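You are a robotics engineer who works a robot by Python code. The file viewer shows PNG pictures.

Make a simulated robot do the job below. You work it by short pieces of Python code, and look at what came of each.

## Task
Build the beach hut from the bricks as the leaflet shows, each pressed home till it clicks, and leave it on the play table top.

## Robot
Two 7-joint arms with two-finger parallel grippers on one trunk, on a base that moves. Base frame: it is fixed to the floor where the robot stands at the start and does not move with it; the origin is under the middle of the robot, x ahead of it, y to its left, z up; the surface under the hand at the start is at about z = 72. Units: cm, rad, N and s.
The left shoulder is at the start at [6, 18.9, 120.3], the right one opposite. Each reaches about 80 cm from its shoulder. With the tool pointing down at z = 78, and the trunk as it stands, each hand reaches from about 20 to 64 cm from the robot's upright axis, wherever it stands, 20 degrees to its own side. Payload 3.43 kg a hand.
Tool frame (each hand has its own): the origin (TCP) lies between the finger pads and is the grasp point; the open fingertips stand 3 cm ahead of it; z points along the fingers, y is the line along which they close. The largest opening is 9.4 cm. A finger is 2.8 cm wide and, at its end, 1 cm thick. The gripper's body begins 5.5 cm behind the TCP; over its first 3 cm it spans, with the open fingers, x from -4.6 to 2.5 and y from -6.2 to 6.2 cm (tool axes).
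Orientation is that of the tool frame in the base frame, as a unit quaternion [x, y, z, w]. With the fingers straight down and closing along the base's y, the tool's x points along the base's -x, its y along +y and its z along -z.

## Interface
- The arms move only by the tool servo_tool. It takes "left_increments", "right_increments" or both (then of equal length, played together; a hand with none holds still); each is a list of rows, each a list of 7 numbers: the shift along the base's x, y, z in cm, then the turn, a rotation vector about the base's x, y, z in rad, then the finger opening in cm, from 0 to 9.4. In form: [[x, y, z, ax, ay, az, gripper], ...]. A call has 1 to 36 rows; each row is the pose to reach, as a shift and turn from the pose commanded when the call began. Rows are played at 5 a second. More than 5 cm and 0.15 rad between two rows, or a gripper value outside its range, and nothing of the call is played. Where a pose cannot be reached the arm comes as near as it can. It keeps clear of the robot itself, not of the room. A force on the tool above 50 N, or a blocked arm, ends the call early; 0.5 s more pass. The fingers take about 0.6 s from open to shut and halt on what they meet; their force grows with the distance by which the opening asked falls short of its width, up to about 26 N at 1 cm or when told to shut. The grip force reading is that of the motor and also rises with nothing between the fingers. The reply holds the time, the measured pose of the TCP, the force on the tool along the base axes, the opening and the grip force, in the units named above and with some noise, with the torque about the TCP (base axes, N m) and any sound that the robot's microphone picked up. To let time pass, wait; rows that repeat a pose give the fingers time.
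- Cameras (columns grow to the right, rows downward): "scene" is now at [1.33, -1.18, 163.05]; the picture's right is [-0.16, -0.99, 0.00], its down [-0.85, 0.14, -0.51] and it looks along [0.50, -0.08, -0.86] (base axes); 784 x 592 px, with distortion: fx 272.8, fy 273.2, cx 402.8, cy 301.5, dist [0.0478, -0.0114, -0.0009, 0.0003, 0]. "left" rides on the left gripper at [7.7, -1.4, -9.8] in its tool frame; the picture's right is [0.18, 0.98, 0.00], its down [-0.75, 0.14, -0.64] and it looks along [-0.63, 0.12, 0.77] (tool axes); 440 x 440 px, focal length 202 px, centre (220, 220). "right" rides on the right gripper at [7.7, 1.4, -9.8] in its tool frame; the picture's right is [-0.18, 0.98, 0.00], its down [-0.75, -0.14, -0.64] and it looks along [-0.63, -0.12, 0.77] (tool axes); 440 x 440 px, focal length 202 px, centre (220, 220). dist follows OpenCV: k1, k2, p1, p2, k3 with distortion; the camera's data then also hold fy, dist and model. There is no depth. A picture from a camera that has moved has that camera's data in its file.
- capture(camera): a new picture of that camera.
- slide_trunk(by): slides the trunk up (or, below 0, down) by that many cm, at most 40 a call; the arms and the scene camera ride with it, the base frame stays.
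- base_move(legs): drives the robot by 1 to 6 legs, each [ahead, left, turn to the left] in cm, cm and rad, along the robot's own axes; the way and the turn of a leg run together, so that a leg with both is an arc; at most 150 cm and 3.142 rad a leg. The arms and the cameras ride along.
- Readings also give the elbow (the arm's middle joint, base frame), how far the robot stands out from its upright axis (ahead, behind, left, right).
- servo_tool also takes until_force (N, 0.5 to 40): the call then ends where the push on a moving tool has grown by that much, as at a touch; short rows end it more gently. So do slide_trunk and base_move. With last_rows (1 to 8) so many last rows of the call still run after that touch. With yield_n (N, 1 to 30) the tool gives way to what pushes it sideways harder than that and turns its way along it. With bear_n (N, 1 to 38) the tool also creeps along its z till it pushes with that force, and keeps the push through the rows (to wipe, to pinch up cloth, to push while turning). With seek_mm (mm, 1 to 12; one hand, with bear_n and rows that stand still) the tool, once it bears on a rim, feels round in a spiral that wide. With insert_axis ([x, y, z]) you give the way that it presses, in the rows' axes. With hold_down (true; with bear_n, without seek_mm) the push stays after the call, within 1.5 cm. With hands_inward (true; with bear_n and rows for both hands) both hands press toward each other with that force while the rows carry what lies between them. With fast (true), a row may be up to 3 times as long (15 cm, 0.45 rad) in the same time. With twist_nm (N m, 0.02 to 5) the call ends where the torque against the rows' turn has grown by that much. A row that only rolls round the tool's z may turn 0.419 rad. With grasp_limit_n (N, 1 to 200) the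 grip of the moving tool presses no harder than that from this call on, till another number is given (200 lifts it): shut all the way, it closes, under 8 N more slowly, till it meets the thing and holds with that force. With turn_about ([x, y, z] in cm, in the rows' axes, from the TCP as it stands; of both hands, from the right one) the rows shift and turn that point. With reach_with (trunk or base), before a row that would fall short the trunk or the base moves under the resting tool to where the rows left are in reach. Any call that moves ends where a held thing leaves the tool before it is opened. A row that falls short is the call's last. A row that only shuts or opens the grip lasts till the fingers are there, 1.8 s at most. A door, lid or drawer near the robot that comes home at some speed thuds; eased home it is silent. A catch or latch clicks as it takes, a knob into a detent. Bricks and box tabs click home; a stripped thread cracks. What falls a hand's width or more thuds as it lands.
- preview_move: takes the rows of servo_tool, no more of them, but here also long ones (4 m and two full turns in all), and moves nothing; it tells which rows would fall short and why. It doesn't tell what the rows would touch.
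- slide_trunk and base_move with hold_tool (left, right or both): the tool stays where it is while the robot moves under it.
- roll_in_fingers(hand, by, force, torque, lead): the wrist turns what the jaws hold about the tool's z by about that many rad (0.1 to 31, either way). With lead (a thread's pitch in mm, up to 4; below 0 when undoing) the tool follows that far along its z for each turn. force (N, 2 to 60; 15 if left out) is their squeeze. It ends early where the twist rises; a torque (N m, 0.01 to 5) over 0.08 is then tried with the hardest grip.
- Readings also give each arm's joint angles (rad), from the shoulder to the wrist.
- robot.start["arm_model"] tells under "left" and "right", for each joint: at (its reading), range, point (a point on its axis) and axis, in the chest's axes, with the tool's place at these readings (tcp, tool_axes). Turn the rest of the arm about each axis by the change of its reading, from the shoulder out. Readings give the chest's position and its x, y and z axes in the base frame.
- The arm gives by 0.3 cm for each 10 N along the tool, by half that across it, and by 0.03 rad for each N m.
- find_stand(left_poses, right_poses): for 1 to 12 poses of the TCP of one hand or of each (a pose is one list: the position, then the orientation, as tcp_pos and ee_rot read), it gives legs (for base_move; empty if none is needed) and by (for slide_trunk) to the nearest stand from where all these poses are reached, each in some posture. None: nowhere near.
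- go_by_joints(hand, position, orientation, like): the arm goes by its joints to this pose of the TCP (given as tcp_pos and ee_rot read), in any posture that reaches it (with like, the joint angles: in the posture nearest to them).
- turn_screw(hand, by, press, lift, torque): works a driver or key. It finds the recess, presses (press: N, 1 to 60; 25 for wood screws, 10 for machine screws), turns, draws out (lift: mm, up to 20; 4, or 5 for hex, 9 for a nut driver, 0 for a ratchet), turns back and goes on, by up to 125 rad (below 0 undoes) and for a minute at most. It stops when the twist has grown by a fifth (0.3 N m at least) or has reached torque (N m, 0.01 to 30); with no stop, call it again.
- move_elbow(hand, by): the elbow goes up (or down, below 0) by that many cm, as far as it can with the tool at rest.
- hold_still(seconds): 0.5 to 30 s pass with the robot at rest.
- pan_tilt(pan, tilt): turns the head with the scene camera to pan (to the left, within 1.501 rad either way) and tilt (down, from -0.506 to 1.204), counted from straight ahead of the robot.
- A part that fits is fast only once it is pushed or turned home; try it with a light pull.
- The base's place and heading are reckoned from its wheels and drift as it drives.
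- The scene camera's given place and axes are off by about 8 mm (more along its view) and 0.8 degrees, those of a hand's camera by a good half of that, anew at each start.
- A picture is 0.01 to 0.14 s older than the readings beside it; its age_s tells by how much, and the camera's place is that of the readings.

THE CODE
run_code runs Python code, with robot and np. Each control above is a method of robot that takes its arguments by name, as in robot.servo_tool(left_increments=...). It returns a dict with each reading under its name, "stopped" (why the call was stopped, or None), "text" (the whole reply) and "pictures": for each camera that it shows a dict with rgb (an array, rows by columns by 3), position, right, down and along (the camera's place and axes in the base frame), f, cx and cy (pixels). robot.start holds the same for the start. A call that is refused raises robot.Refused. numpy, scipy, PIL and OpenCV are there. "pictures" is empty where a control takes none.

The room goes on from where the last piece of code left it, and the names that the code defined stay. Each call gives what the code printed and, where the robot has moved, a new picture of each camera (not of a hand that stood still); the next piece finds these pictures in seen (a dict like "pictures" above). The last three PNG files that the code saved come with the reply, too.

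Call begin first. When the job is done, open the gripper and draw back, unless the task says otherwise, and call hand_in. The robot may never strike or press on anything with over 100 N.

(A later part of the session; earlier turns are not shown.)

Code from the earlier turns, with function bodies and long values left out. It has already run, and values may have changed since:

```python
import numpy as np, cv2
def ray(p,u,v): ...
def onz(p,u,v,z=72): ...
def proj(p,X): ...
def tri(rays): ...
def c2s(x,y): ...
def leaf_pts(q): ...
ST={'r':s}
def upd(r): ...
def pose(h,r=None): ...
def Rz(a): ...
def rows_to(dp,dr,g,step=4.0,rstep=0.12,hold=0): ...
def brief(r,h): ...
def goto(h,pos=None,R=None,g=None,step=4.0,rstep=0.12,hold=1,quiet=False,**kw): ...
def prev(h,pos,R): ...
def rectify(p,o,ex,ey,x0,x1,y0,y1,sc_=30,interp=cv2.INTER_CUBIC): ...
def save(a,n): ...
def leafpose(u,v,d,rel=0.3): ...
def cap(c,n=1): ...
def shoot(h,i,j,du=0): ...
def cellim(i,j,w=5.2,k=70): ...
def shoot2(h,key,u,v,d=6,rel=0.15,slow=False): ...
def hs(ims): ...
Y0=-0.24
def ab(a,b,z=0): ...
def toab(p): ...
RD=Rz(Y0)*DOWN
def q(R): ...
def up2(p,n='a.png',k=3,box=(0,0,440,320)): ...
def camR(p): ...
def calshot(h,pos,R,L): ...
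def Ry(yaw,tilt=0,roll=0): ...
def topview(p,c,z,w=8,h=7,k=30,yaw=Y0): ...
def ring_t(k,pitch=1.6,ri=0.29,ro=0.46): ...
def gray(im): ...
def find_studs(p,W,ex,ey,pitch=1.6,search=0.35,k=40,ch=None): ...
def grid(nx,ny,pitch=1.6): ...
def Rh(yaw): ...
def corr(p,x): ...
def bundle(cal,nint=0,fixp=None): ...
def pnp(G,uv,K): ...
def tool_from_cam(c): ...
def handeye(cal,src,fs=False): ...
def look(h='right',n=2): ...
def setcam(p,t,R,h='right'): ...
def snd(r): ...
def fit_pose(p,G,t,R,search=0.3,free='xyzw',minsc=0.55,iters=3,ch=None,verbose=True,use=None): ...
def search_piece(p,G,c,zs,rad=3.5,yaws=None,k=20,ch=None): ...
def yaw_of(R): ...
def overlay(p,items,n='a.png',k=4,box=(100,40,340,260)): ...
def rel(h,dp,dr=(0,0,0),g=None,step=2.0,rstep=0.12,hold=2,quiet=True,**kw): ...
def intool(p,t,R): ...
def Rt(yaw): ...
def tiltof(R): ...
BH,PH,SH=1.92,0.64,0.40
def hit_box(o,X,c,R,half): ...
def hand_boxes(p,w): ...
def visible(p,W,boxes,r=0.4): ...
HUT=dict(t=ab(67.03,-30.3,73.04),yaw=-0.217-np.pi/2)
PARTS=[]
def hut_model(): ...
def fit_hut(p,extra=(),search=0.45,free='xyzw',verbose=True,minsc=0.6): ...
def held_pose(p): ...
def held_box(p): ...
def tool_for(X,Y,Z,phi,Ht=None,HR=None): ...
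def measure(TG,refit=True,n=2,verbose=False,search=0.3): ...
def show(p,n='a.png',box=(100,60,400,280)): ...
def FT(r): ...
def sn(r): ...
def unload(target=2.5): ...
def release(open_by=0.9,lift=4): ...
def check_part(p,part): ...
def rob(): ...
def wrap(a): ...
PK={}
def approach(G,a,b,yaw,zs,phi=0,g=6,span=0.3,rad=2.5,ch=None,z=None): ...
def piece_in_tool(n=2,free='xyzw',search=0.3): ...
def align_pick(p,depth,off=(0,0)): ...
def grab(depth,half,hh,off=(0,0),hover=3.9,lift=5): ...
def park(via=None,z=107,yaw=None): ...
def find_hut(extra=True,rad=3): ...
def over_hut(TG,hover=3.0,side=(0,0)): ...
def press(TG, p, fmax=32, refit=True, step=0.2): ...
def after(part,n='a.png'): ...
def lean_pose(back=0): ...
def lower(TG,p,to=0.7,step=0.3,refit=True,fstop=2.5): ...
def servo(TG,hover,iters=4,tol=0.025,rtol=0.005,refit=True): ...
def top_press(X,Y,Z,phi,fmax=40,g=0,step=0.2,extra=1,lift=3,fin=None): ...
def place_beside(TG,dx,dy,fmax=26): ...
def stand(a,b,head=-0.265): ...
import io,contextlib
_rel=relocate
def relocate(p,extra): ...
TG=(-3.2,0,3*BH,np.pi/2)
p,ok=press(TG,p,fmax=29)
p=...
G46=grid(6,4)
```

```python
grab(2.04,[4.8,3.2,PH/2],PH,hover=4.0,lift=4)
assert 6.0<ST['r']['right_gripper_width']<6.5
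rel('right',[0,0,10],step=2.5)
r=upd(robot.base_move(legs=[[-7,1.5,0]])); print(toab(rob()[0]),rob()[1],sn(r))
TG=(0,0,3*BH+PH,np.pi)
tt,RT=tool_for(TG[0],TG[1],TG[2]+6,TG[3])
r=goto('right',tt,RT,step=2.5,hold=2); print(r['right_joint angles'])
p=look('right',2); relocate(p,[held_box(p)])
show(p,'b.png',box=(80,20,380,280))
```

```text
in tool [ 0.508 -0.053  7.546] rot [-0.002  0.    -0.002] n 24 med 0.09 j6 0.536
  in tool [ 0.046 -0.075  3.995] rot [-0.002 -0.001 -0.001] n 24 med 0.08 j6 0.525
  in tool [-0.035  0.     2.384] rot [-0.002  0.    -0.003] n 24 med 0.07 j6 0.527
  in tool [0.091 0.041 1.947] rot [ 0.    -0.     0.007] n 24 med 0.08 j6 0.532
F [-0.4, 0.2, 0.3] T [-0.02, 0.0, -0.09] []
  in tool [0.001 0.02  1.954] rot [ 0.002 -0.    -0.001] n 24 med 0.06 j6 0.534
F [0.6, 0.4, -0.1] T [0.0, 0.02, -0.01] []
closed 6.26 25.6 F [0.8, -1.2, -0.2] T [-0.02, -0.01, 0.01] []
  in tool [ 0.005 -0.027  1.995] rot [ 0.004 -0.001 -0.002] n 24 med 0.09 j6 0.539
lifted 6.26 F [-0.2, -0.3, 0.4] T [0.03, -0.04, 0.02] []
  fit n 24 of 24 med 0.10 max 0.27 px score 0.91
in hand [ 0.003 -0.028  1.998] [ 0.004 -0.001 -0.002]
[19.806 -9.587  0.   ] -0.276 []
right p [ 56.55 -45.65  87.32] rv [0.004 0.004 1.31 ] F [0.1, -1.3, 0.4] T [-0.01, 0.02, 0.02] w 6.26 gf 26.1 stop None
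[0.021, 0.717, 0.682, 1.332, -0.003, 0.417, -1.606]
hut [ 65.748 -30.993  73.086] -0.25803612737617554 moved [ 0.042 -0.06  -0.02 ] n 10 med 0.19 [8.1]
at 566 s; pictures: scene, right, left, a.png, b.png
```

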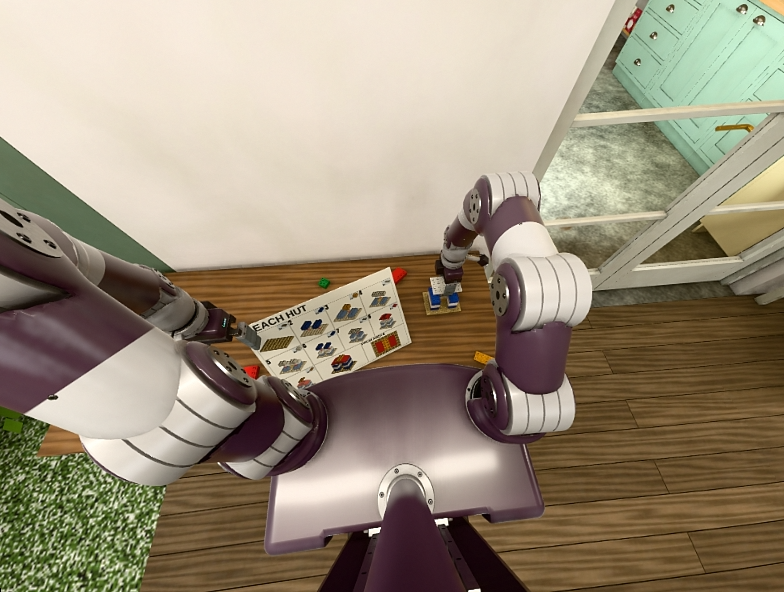

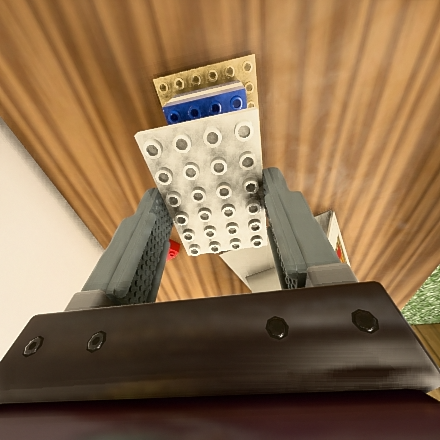

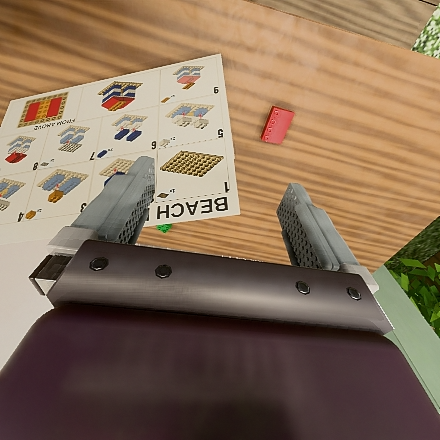

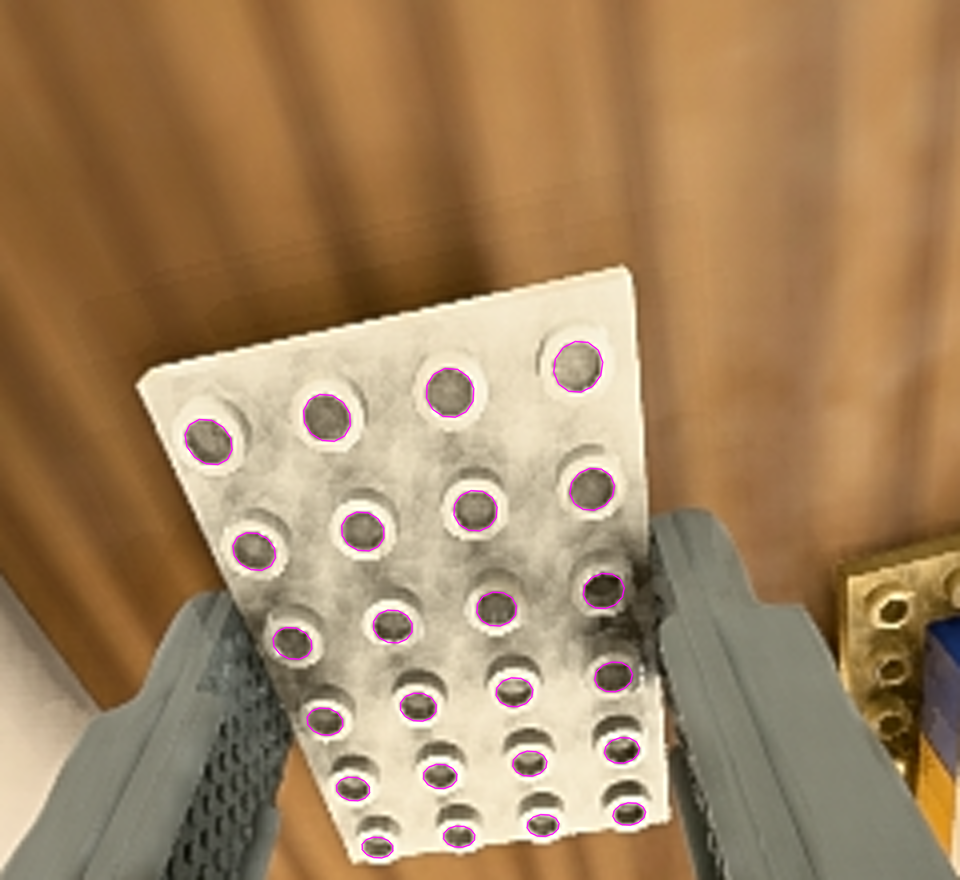

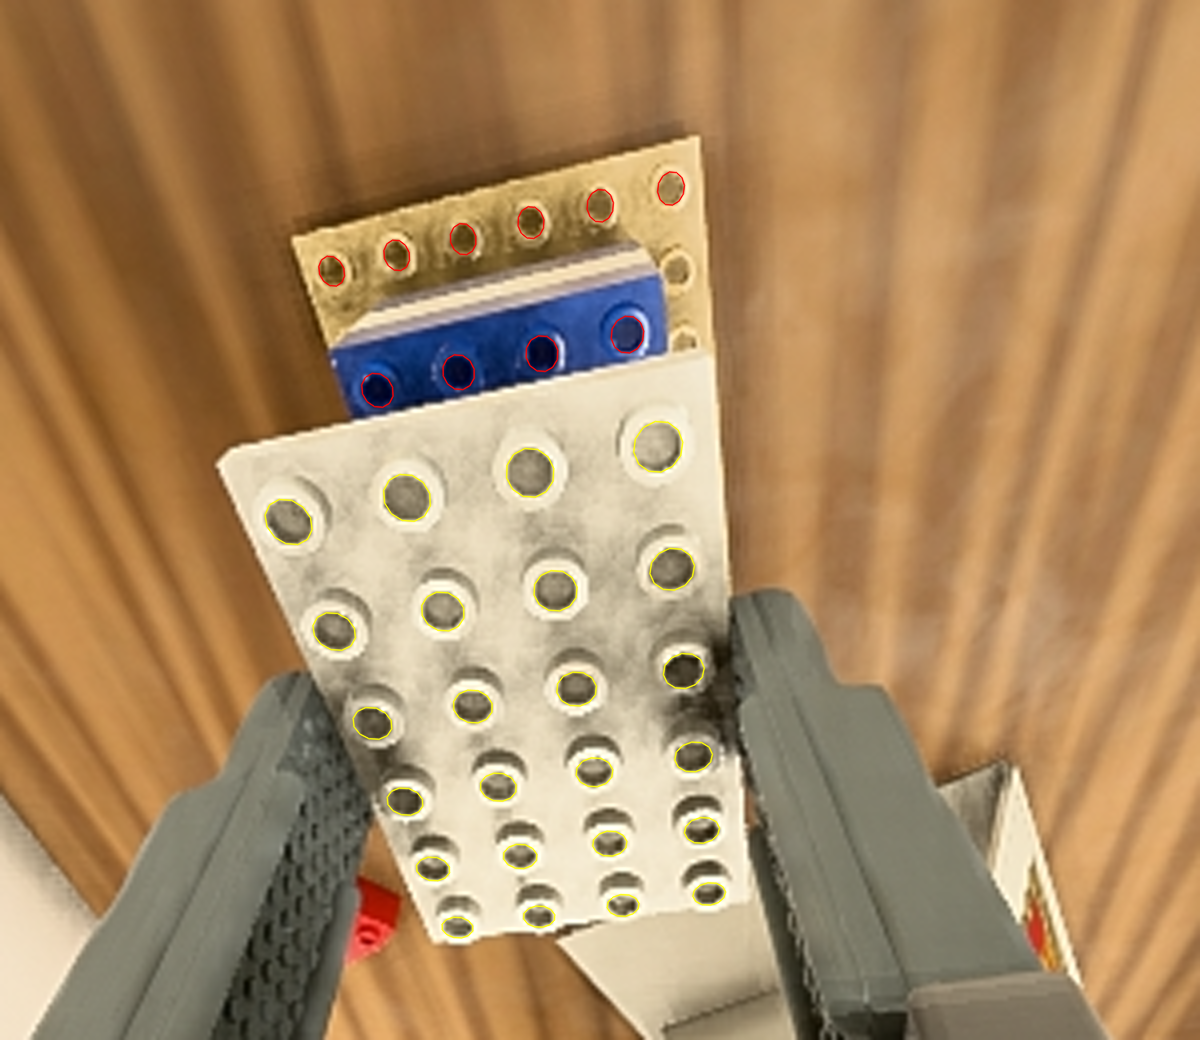

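```python
p=servo(TG,2.5,2,tol=0.12,rtol=0.01)
p=servo(TG,0.75,7,tol=0.03,rtol=0.004)
p,ok=press(TG,p,fmax=20); print(ok)
show(p,'b.png',box=(80,20,380,280))
```

```text
err [-0.081  0.07   5.838] rot [ 0.001  0.004 -0.   ] hutn 10 med 0.20 | inhand d [-0.005 -0.001  0.005] yaw 0.0001 n 24
err [-0.132  0.041  2.495] rot [ 0.001  0.003 -0.003] hutn 6 med 0.11 | inhand d [-0.004 -0.002  0.004] yaw 0.0001 n 24
err [0.033 0.003 2.502] rot [ 0.001  0.003 -0.001] hutn 6 med 0.17 | inhand d [-0.003 -0.001  0.003] yaw 0.0001 n 24
err [0.033 0.003 2.502] rot [ 0.001  0.003 -0.001] hutn 6 med 0.17 | inhand d [-0.003 -0.001  0.003] yaw 0.0001 n 24
err [0.019 0.06  0.779] rot [-0.003 -0.004 -0.002] hutn 6 med 0.20 | inhand d [-0.003 -0.001  0.003] yaw 0.0002 n 24
err [0.014 0.069 0.76 ] rot [-0.003 -0.004 -0.002] hutn 6 med 0.15 | inhand d [-0.003 -0.002  0.003] yaw 0.0002 n 24
err [-0.03   0.058  0.769] rot [-0.003 -0.004 -0.004] hutn 6 med 0.20 | inhand d [-0.003 -0.002  0.003] yaw 0.0002 n 24
err [0.039 0.014 0.706] rot [ 0.009  0.003 -0.002] hutn 6 med 0.14 | inhand d [-0.002 -0.001  0.002] yaw 0.0002 n 24
err [-0.001  0.031  0.701] rot [-0.002 -0.    -0.004] hutn 6 med 0.16 | inhand d [-0.002 -0.002  0.003] yaw 0.0002 n 24
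err [ 0.078 -0.017  0.836] rot [-0.002 -0.     0.005] hutn 6 med 0.20 | inhand d [-0.002 -0.002  0.003] yaw 0.0002 n 24
err [ 0.024 -0.048  0.723] rot [-0.003 -0.     0.008] hutn 6 med 0.14 | inhand d [-0.002 -0.002  0.003] yaw 0.0003 n 24
F [0.2, -0.8, -0.2] T [0.02, 0.0, 0.01] []
err [-0.059  0.002  0.487] rot [-0.003 -0.002  0.009] hutn 6 med 0.18 | inhand d [-0.002 -0.002  0.004] yaw 0.0003 n 24
F [1.4, -0.1, 1.2] T [0.05, 0.03, 0.0] []
err [-0.011  0.004  0.368] rot [-0.003 -0.002 -0.001] hutn 6 med 0.13 | inhand d [-0.002 -0.002  0.002] yaw 0.0003 n 24
F [-1.3, -1.0, 6.9] T [0.01, 0.01, -0.04] []
err [-0.015  0.006  0.334] rot [-0.002 -0.002 -0.   ] hutn 6 med 0.17 | inhand d [-0.002 -0.001  0.003] yaw 0.0004 n 24
F [-2.4, -1.6, 13.7] T [0.09, 0.02, -0.01] []
err [-0.019  0.004  0.312] rot [-0.003 -0.002 -0.001] hutn 6 med 0.14 | inhand d [-0.002 -0.001  0.002] yaw 0.0005 n 24
F [-1.3, 1.7, 13.7] T [0.09, 0.0, -0.01] []
err [-0.015  0.005  0.31 ] rot [-0.002 -0.002  0.   ] hutn 6 med 0.16 | inhand d [-0.002 -0.001  0.003] yaw 0.0005 n 24
F [-2.8, 1.3, 19.6] T [0.1, 0.02, 0.01] []
err [-0.013  0.006  0.303] rot [-0.002 -0.004 -0.001] hutn 6 med 0.13 | inhand d [-0.002 -0.     0.002] yaw 0.0005 n 24
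F [-0.6, 0.0, 22.6] T [0.11, 0.1, -0.01] []
err [-0.012  0.017  0.281] rot [-0.002 -0.005 -0.001] hutn 6 med 0.09 | inhand d [-0.001 -0.001  0.001] yaw 0.0005 n 24
False
at 581 s; pictures: scene, right, b.png
```

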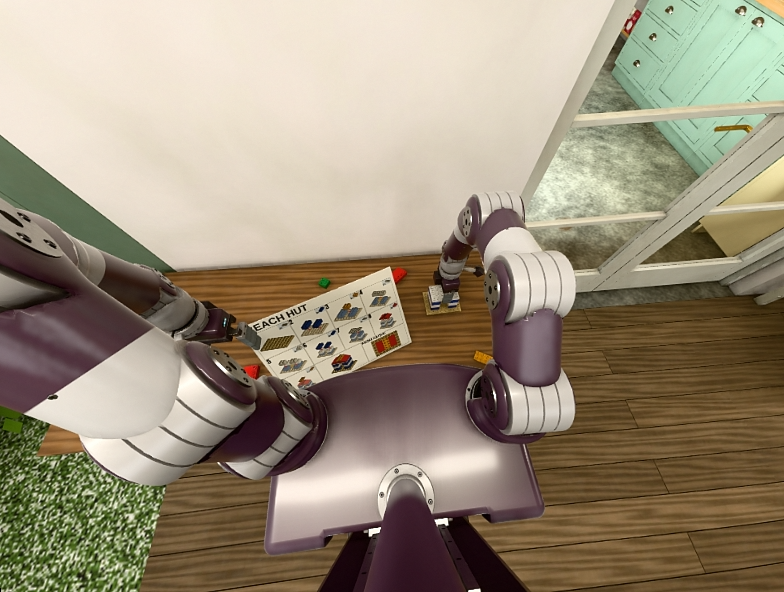

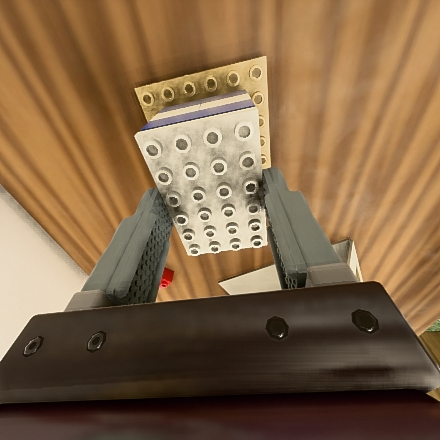

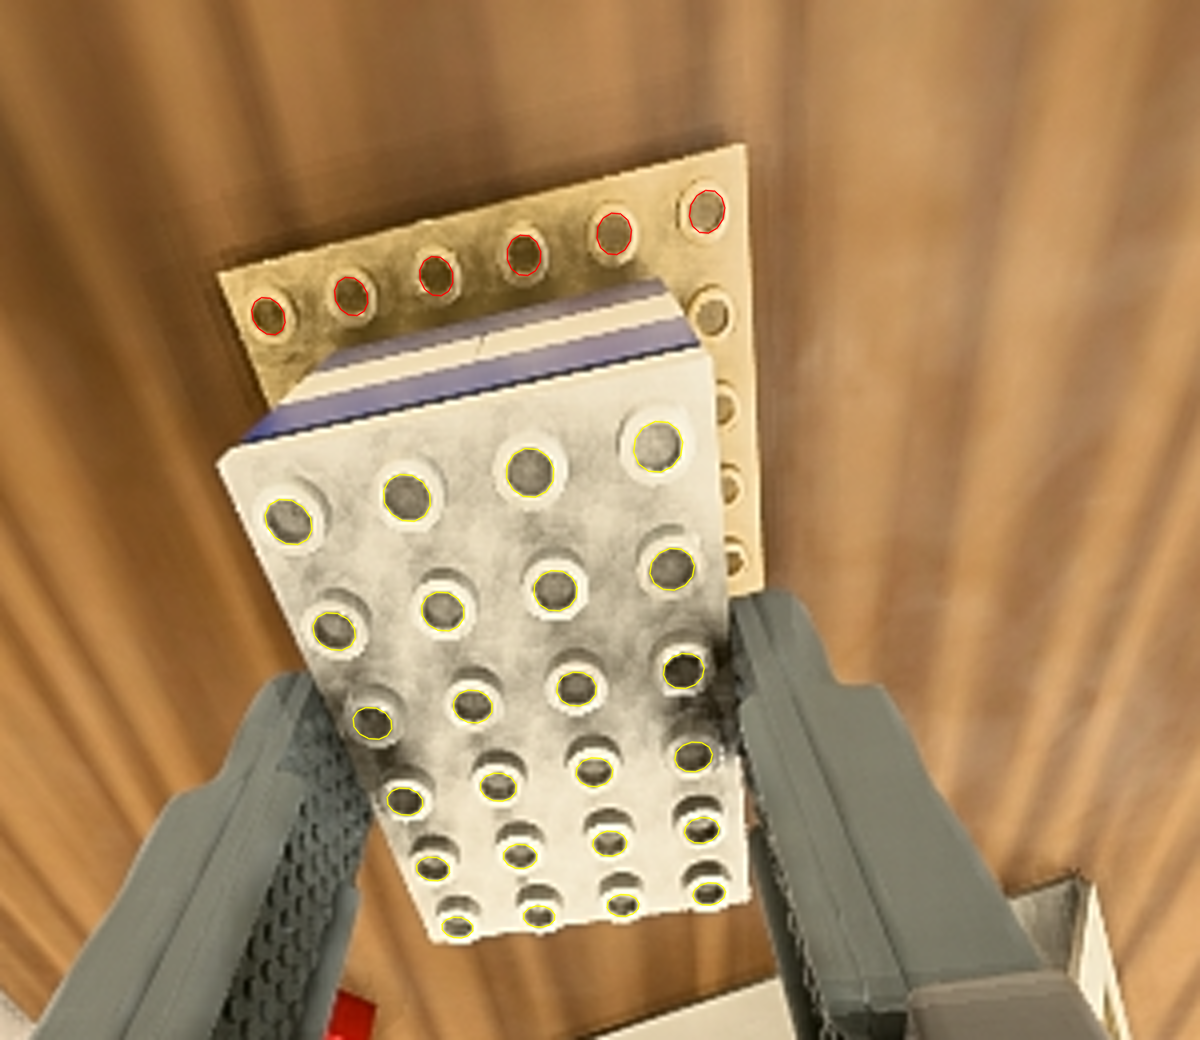

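```python
release(1.0,lift=4)
ZP=3*BH+PH
PARTS.append(('wplate',0,0,ZP+0.3,6,4,PH+0.3,np.zeros((0,3))))
def check_loose(p,G,X,Y,Z,phi=0):
    R=Rz(HUT['yaw']+phi); t0=HUT['t']+Rz(HUT['yaw']).apply([X,Y,Z]); use=visible(p,t0+R.apply(G),hand_boxes(p,ST['r']['right_gripper_width']),0.35)
    o=fit_pose(p,G[use],t0+[0,0,0.15],R,0.3,free='xyzwt' if len(G)>10 else 'xyzw',verbose=False)
    print('  piece off',Rz(-HUT['yaw']).apply(o[0]-t0),'rot',Rz(-HUT['yaw']).apply((o[1]*R.inv()).as_rotvec()),'n',o[2]['n'],'med %.2f'%o[2]['med'])
    return o
p=look('right',3); t,R,info=fit_hut(p); o=check_loose(p,G46,0,0,ZP)
overlay(p,[(info['G'],t,R,(255,0,0)),(G46,o[0],o[1],(255,0,255))],box=(80,20,380,280))
```

```text
unload F [0.5, -2.2, 8.0] T [0.05, -0.06, 0.04] []
  unload F [0.5, -1.8, 2.8] T [0.05, -0.11, -0.08] []
  open 7.29 F [-1.1, 0.6, -0.4] T [-0.04, -0.03, 0.0] []
  lift F [-0.6, -0.6, 0.2] T [-0.03, 0.0, -0.01] []
  fit n 6 of 6 med 0.14 max 0.44 px score 0.86
  piece off [-0.014  0.002  0.327] rot [ 0.005  0.    -0.   ] n 24 med 0.08
at 585 s; pictures: scene, right, a.png
```

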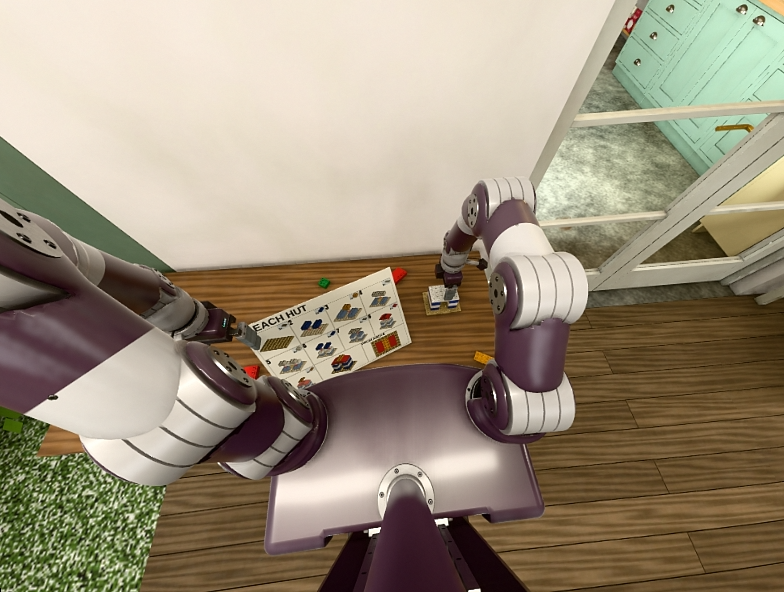

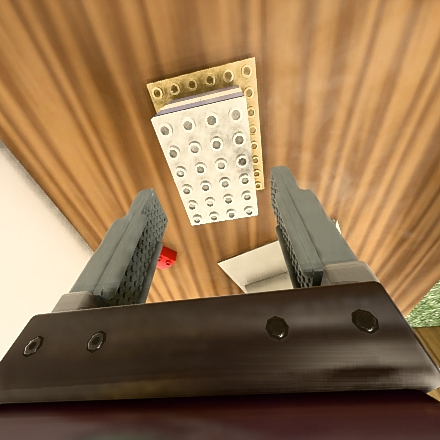

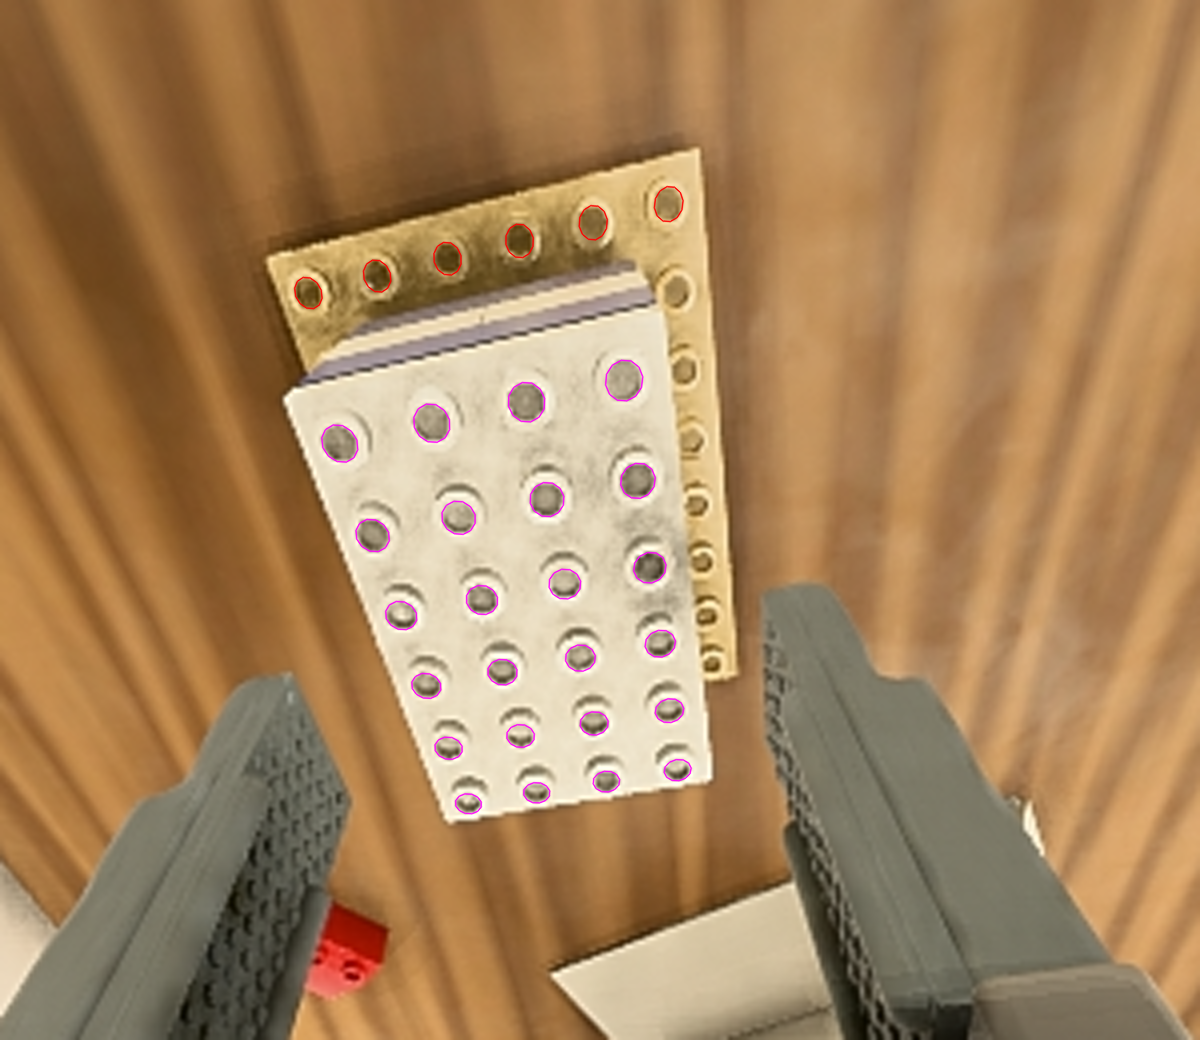

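```python
ck=top_press(0,0,ZP+0.33,np.pi,fmax=43,step=0.2); print(ck)
p=look('right',3); t,R,info=fit_hut(p); o=check_loose(p,G46,0,0,ZP)
overlay(p,[(info['G'],t,R,(255,0,0)),(G46,o[0],o[1],(255,0,255))],box=(80,20,380,280))
```

```text
tip off [ 0.035 -0.079  0.219]
   F [-0.3, 0.5, 1.3] T [0.01, -0.02, 0.0] tip [-0.023 -0.019 -0.028] []
   F [-0.4, -1.3, 5.0] T [0.03, 0.01, 0.0] tip [-0.024 -0.014 -0.03 ] []
   F [-1.1, 0.5, 9.6] T [0.14, 0.05, 0.0] tip [-0.018 -0.011 -0.026] []
   F [-1.3, -2.8, 15.2] T [0.07, 0.1, 0.02] tip [-0.015 -0.018 -0.028] []
   F [-1.9, 0.2, 20.1] T [0.13, 0.11, -0.03] tip [-0.022 -0.013 -0.035] []
   F [-1.9, 0.4, 23.7] T [0.12, 0.15, 0.03] tip [-0.037 -0.016 -0.036] []
   F [-3.8, 0.1, 26.0] T [0.14, 0.12, 0.0] tip [-0.035 -0.016 -0.035] []
   F [-3.6, -0.6, 29.6] T [0.2, 0.16, -0.02] tip [-0.025 -0.043 -0.057] []
   F [-2.7, -0.4, 35.1] T [0.12, 0.2, 0.05] tip [-0.034 -0.042 -0.096] []
   F [-3.0, -1.1, 36.3] T [0.1, 0.18, -0.03] tip [-0.033 -0.035 -0.315] []
   F [-2.6, 1.6, 35.9] T [0.18, 0.17, 0.01] tip [-0.032 -0.037 -0.318] []
   F [-1.4, 0.4, 40.7] T [0.23, 0.16, -0.02] tip [-0.02  -0.043 -0.339] []
   F [-2.2, 1.5, 44.0] T [0.24, 0.26, -0.02] tip [-0.021 -0.045 -0.344] ['heard: click']
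  unload F [-0.5, 2.5, 31.5] T [0.23, 0.12, -0.01] []
  unload F [1.9, 2.0, 16.7] T [0.15, 0.05, -0.03] []
  unload F [1.3, 0.4, 3.0] T [0.08, -0.04, 0.0] []
  lift F [-0.2, 0.1, -0.1] T [-0.01, -0.03, 0.01] []
True
  fit n 6 of 6 med 0.09 max 0.34 px score 0.86
  piece off [-0.013  0.017 -0.004] rot [ 0.001 -0.006 -0.003] n 16 med 0.10
at 602 s; pictures: scene, right, a.png
```

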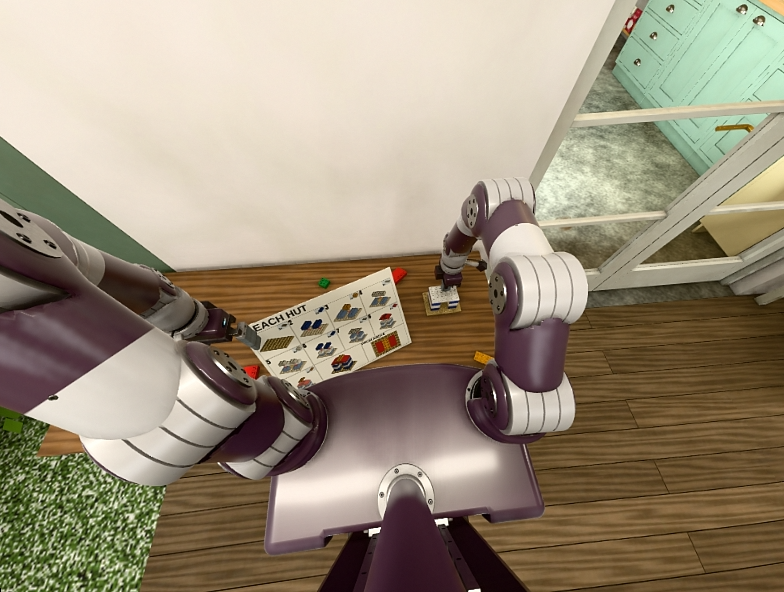

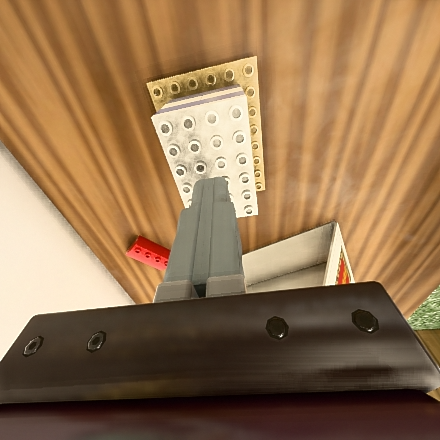

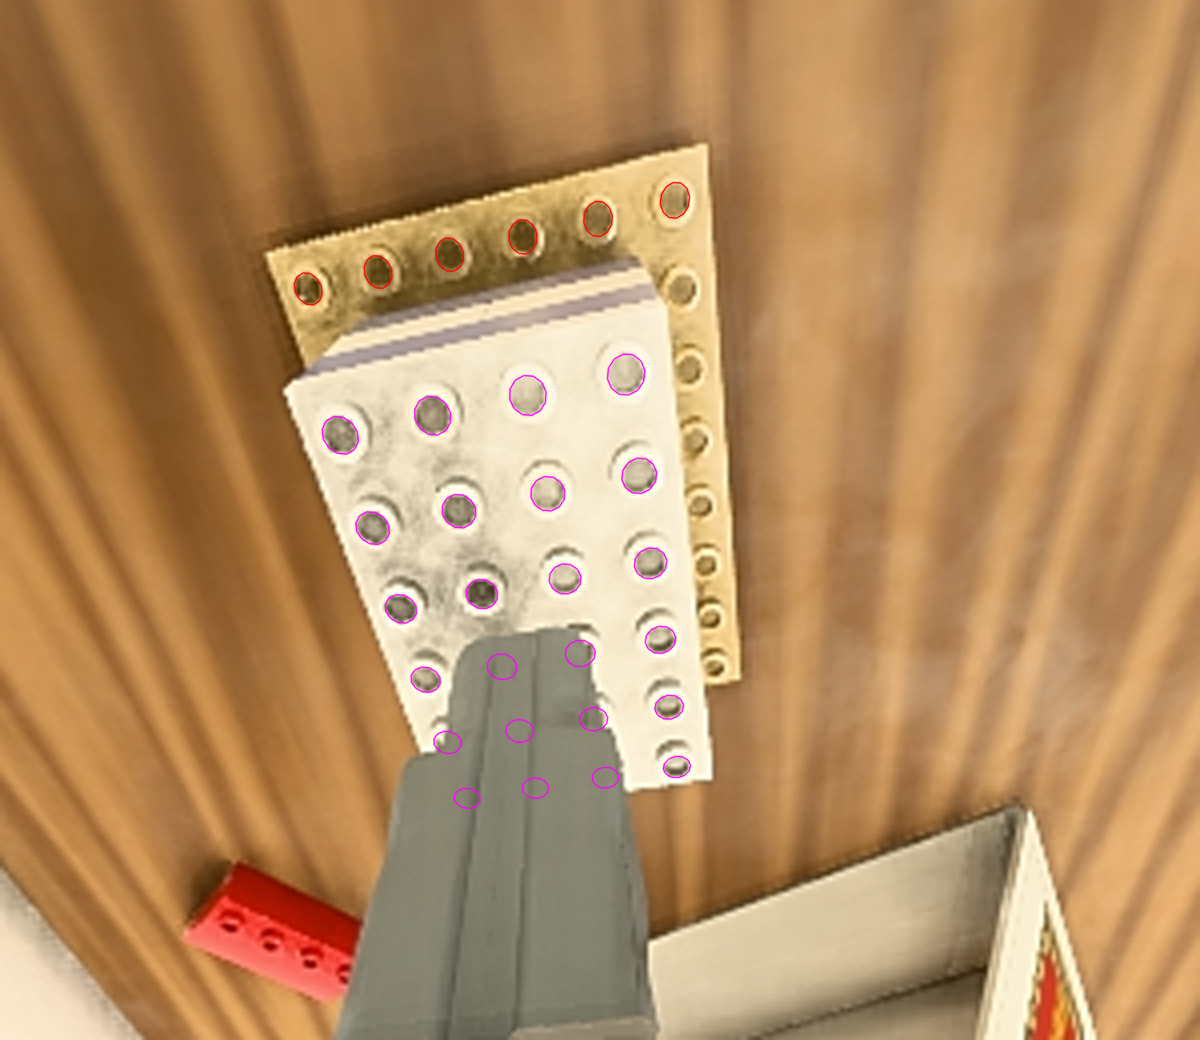

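```python
PARTS[-1]=('wplate',0,0,ZP,6,4,PH,G46)
print(top_press(3.2,0,ZP,np.pi,fmax=22,step=0.3))
print(top_press(-3.2,0,ZP,np.pi,fmax=22,step=0.3))
park()
stand(26.5,-8)
GS=np.array([[1.6,y,0] for y in (-2.4,-0.8,0.8,2.4)])
r=goto('right',ab(76,-21,100),Ry(0.695),g=7.8,step=3)
r=goto('right',ab(77,-18.5,83),Ry(0.695),step=2.5,until_force=6); print(r['right_joint angles'],sn(r))
p=look('right',3)
bb=search_piece(p,GS,ab(79.3,-16.1),74.32,1.2,Y0+0.695+np.pi+np.arange(-.2,.2,0.02))
t,R,info=fit_pose(p,GS,bb[1],Rz(bb[2])); print(bb[0],toab(t),wrap(yaw_of(R)-Y0-np.pi),info['S'])
PK.update(G=GS,t=t,R=R,phi=np.pi,ch=None,zs=74.32)
def slope_lines(im,p,t,R,box,k=4):
    x0,y0=box[:2]; f=lambda X:np.round(((proj(p,t+R.apply(X))-[x0,y0]+0.5)*k-0.5)*16).astype(np.int32)
    for y in (-3.2,3.2):
        cv2.polylines(im,[f(np.array([[2.4,y,-.4],[0.8,y,-.4],[-2.4,y,-1.95],[-2.4,y,-2.32],[2.4,y,-2.32]]))],True,(0,255,255),1,cv2.LINE_AA,4)
box=(100,40,340,260); im=overlay(p,[(GS,t,R,(255,255,0))],None,box=box); slope_lines(im,p,t,R,box); save(im,'a.png')
save(topview(p,ab(81,-17),72,w=14,h=10,k=30),'b.png')
```

```text
tip off [ 0.01  -0.039  0.417]
   F [-0.4, -0.3, -0.2] T [0.03, 0.0, 0.01] tip [0.072 0.053 0.07 ] []
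   F [-0.9, -1.2, 5.7] T [0.0, -0.03, 0.03] tip [ 0.05   0.047 -0.015] []
   F [-3.3, -0.5, 14.0] T [0.0, 0.06, -0.04] tip [ 0.051  0.042 -0.015] []
   F [-4.8, -0.9, 22.6] T [0.01, 0.09, 0.02] tip [ 0.053  0.033 -0.015] []
  unload F [-2.6, -0.3, 7.1] T [0.01, 0.01, 0.0] []
  unload F [-0.9, -1.3, 2.9] T [-0.06, 0.02, 0.0] []
  lift F [0.8, -0.2, 0.3] T [0.01, -0.01, -0.02] []
False
  tip off [0.13  0.036 0.306]
   F [0.5, 0.4, 1.0] T [0.01, -0.01, 0.0] tip [-0.019  0.035  0.024] []
   F [-1.4, 1.1, 8.3] T [0.05, -0.05, 0.0] tip [-0.022  0.027 -0.012] []
   F [-2.0, 1.1, 14.4] T [0.03, 0.0, -0.04] tip [-0.022  0.025 -0.012] []
   F [-3.0, 0.0, 24.1] T [0.01, 0.06, 0.02] tip [-0.024  0.026 -0.015] []
  unload F [1.3, -0.2, 8.6] T [-0.01, -0.02, -0.02] []
  unload F [0.6, 0.8, 4.1] T [0.02, -0.03, -0.01] []
  unload F [0.5, 0.8, 2.5] T [0.0, -0.03, -0.01] []
  lift F [0.6, 0.7, -0.7] T [0.02, 0.01, 0.0] []
False
parked [ 60.793 -33.026 107.01 ] [0.094, 0.143, 0.564, 1.707, 0.003, 0.724, -0.098] w 0.0 []
stand [26.665 -7.702  0.   ] -0.281 None []
right p [ 69.11 -38.48  99.96] rv [0.    0.    0.458] F [-0.1, 0.0, 0.0] T [-0.03, 0.02, 0.0] w 7.82 gf 0.1 stop None
right p [ 70.03 -36.23  83.11] rv [-0.002  0.     0.458] F [-0.5, -0.6, 0.2] T [0.0, 0.01, -0.01] w 7.82 gf 0.1 stop None
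[-0.223, 0.997, 0.55, 1.089, -0.002, 0.504, -0.508] []
  fit n 4 of 4 med 0.04 max 0.06 px score 0.94
0.86470866 [ 79.485 -16.115  74.384] 0.6880007489574664 [0.949 0.915 0.929 0.952]
at 637 s; pictures: scene, right, left, a.png, b.png
```

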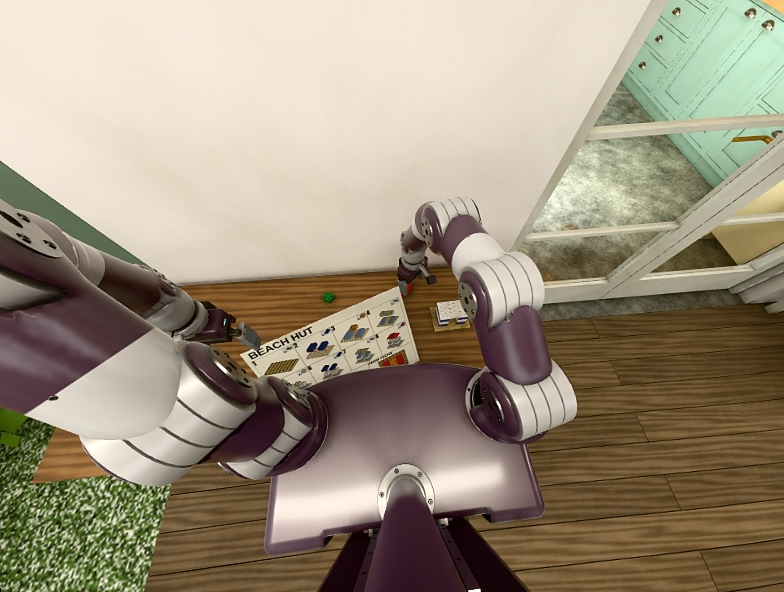

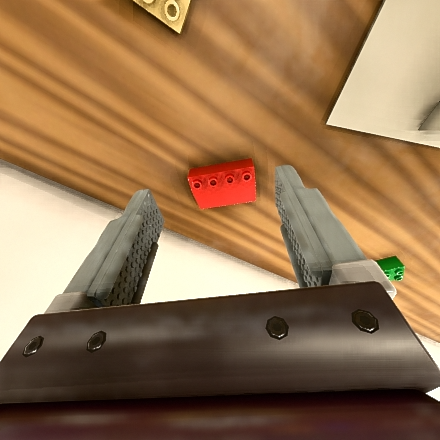

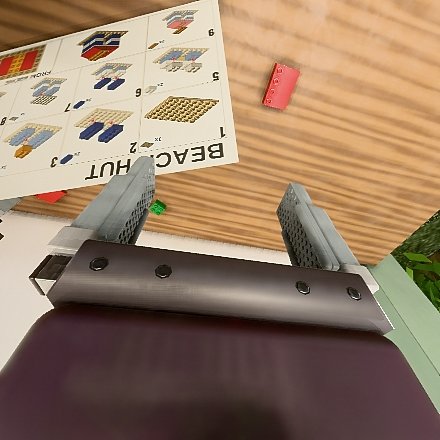

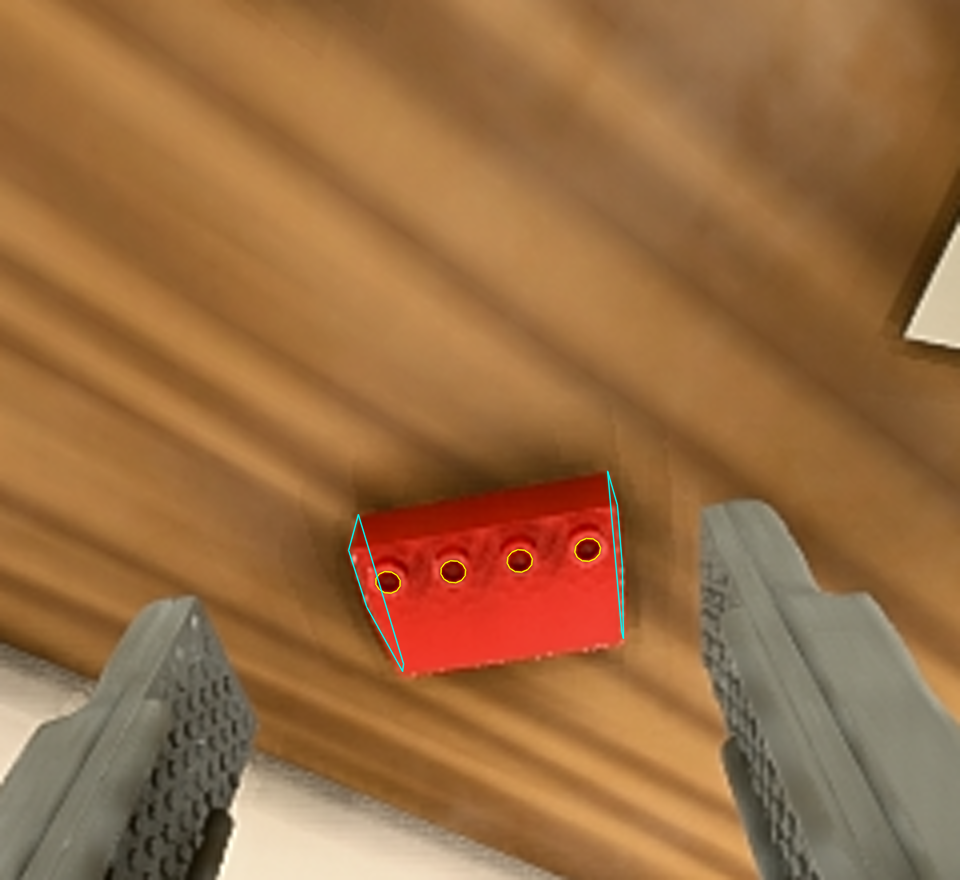

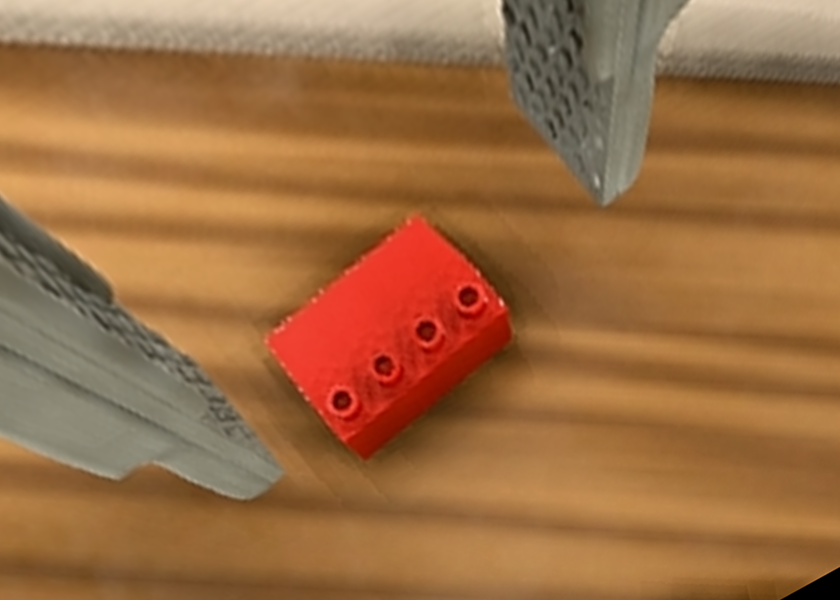

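```python
grab(1.15,[2.4,3.2,BH/2],BH,hover=4.0,lift=4)
assert 6.0<ST['r']['right_gripper_width']<6.5
r=goto('right',ab(77,-22,90),None,step=2.5)
r=goto('right',ab(74,-30,91),Ry(1.3),step=2.5)
r=upd(robot.base_move(legs=[[-7,-1,0]])); print(toab(rob()[0]),rob()[1],sn(r))
ZS=ZP+BH
TG=(-2.4,0,ZS,0)
tt,RT=tool_for(TG[0],TG[1],TG[2]+5,TG[3]); print((RT*RD.inv()).as_rotvec())
r=goto('right',tt,RT,step=2.5,hold=2); print(r['right_joint angles'])
p=look('right',2); relocate(p,[held_box(p)])
show(p,'b.png',box=(80,20,380,280))
```

```text
in tool [-3.71   0.06   8.688] rot [-0.001 -0.001  0.009] n 4 med 0.05 j6 0.504
  in tool [0.162 0.208 3.997] rot [-0.001 -0.003 -0.   ] n 4 med 0.03 j6 0.613
  in tool [0.048 0.061 1.395] rot [-0.001 -0.002 -0.001] n 4 med 0.08 j6 0.606
  in tool [ 0.006 -0.071  1.208] rot [0.006 0.002 0.002] n 4 med 0.04 j6 0.599
F [-0.1, -0.1, 0.0] T [0.0, -0.01, -0.03] []
closed 6.26 26.2 F [0.3, 0.0, 0.3] T [0.01, 0.02, 0.02] []
  in tool [-0.03  -0.027  1.225] rot [ 0.002  0.005 -0.   ] n 4 med 0.07 j6 0.595
lifted 6.26 F [-0.1, -0.2, 0.0] T [-0.01, 0.01, -0.01] []
  fit n 4 of 4 med 0.05 max 0.06 px score 0.89
in hand [-0.039 -0.03   1.235] [ 0.002  0.005 -0.   ]
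right p [ 69.63 -39.61  89.71] rv [ 0.004 -0.002  0.45 ] F [-0.1, 0.1, -0.2] T [-0.03, 0.0, -0.03] w 6.26 gf 25.5 stop None
right p [ 64.68 -46.9   91.14] rv [0.002 0.    1.054] F [-0.1, -0.3, -0.6] T [-0.02, -0.04, 0.0] w 6.26 gf 26.8 stop None
[19.984 -8.545  0.   ] -0.279 []
[ 0.005 -0.003  1.56 ]
right p [ 57.27 -43.37  87.54] rv [ 0.004 -0.004  1.32 ] F [0.7, 0.1, 0.7] T [-0.01, 0.0, 0.0] w 6.26 gf 26.3 stop None
[-0.012, 0.73, 0.656, 1.337, 0.016, 0.419, -1.6]
hut [ 65.709 -30.953  73.117] -0.25189916167962734 moved [-0.005  0.024  0.008] n 22 med 0.12 [20.1, 2.0, 2.0]
at 650 s; pictures: scene, right, left, a.png, b.png
```

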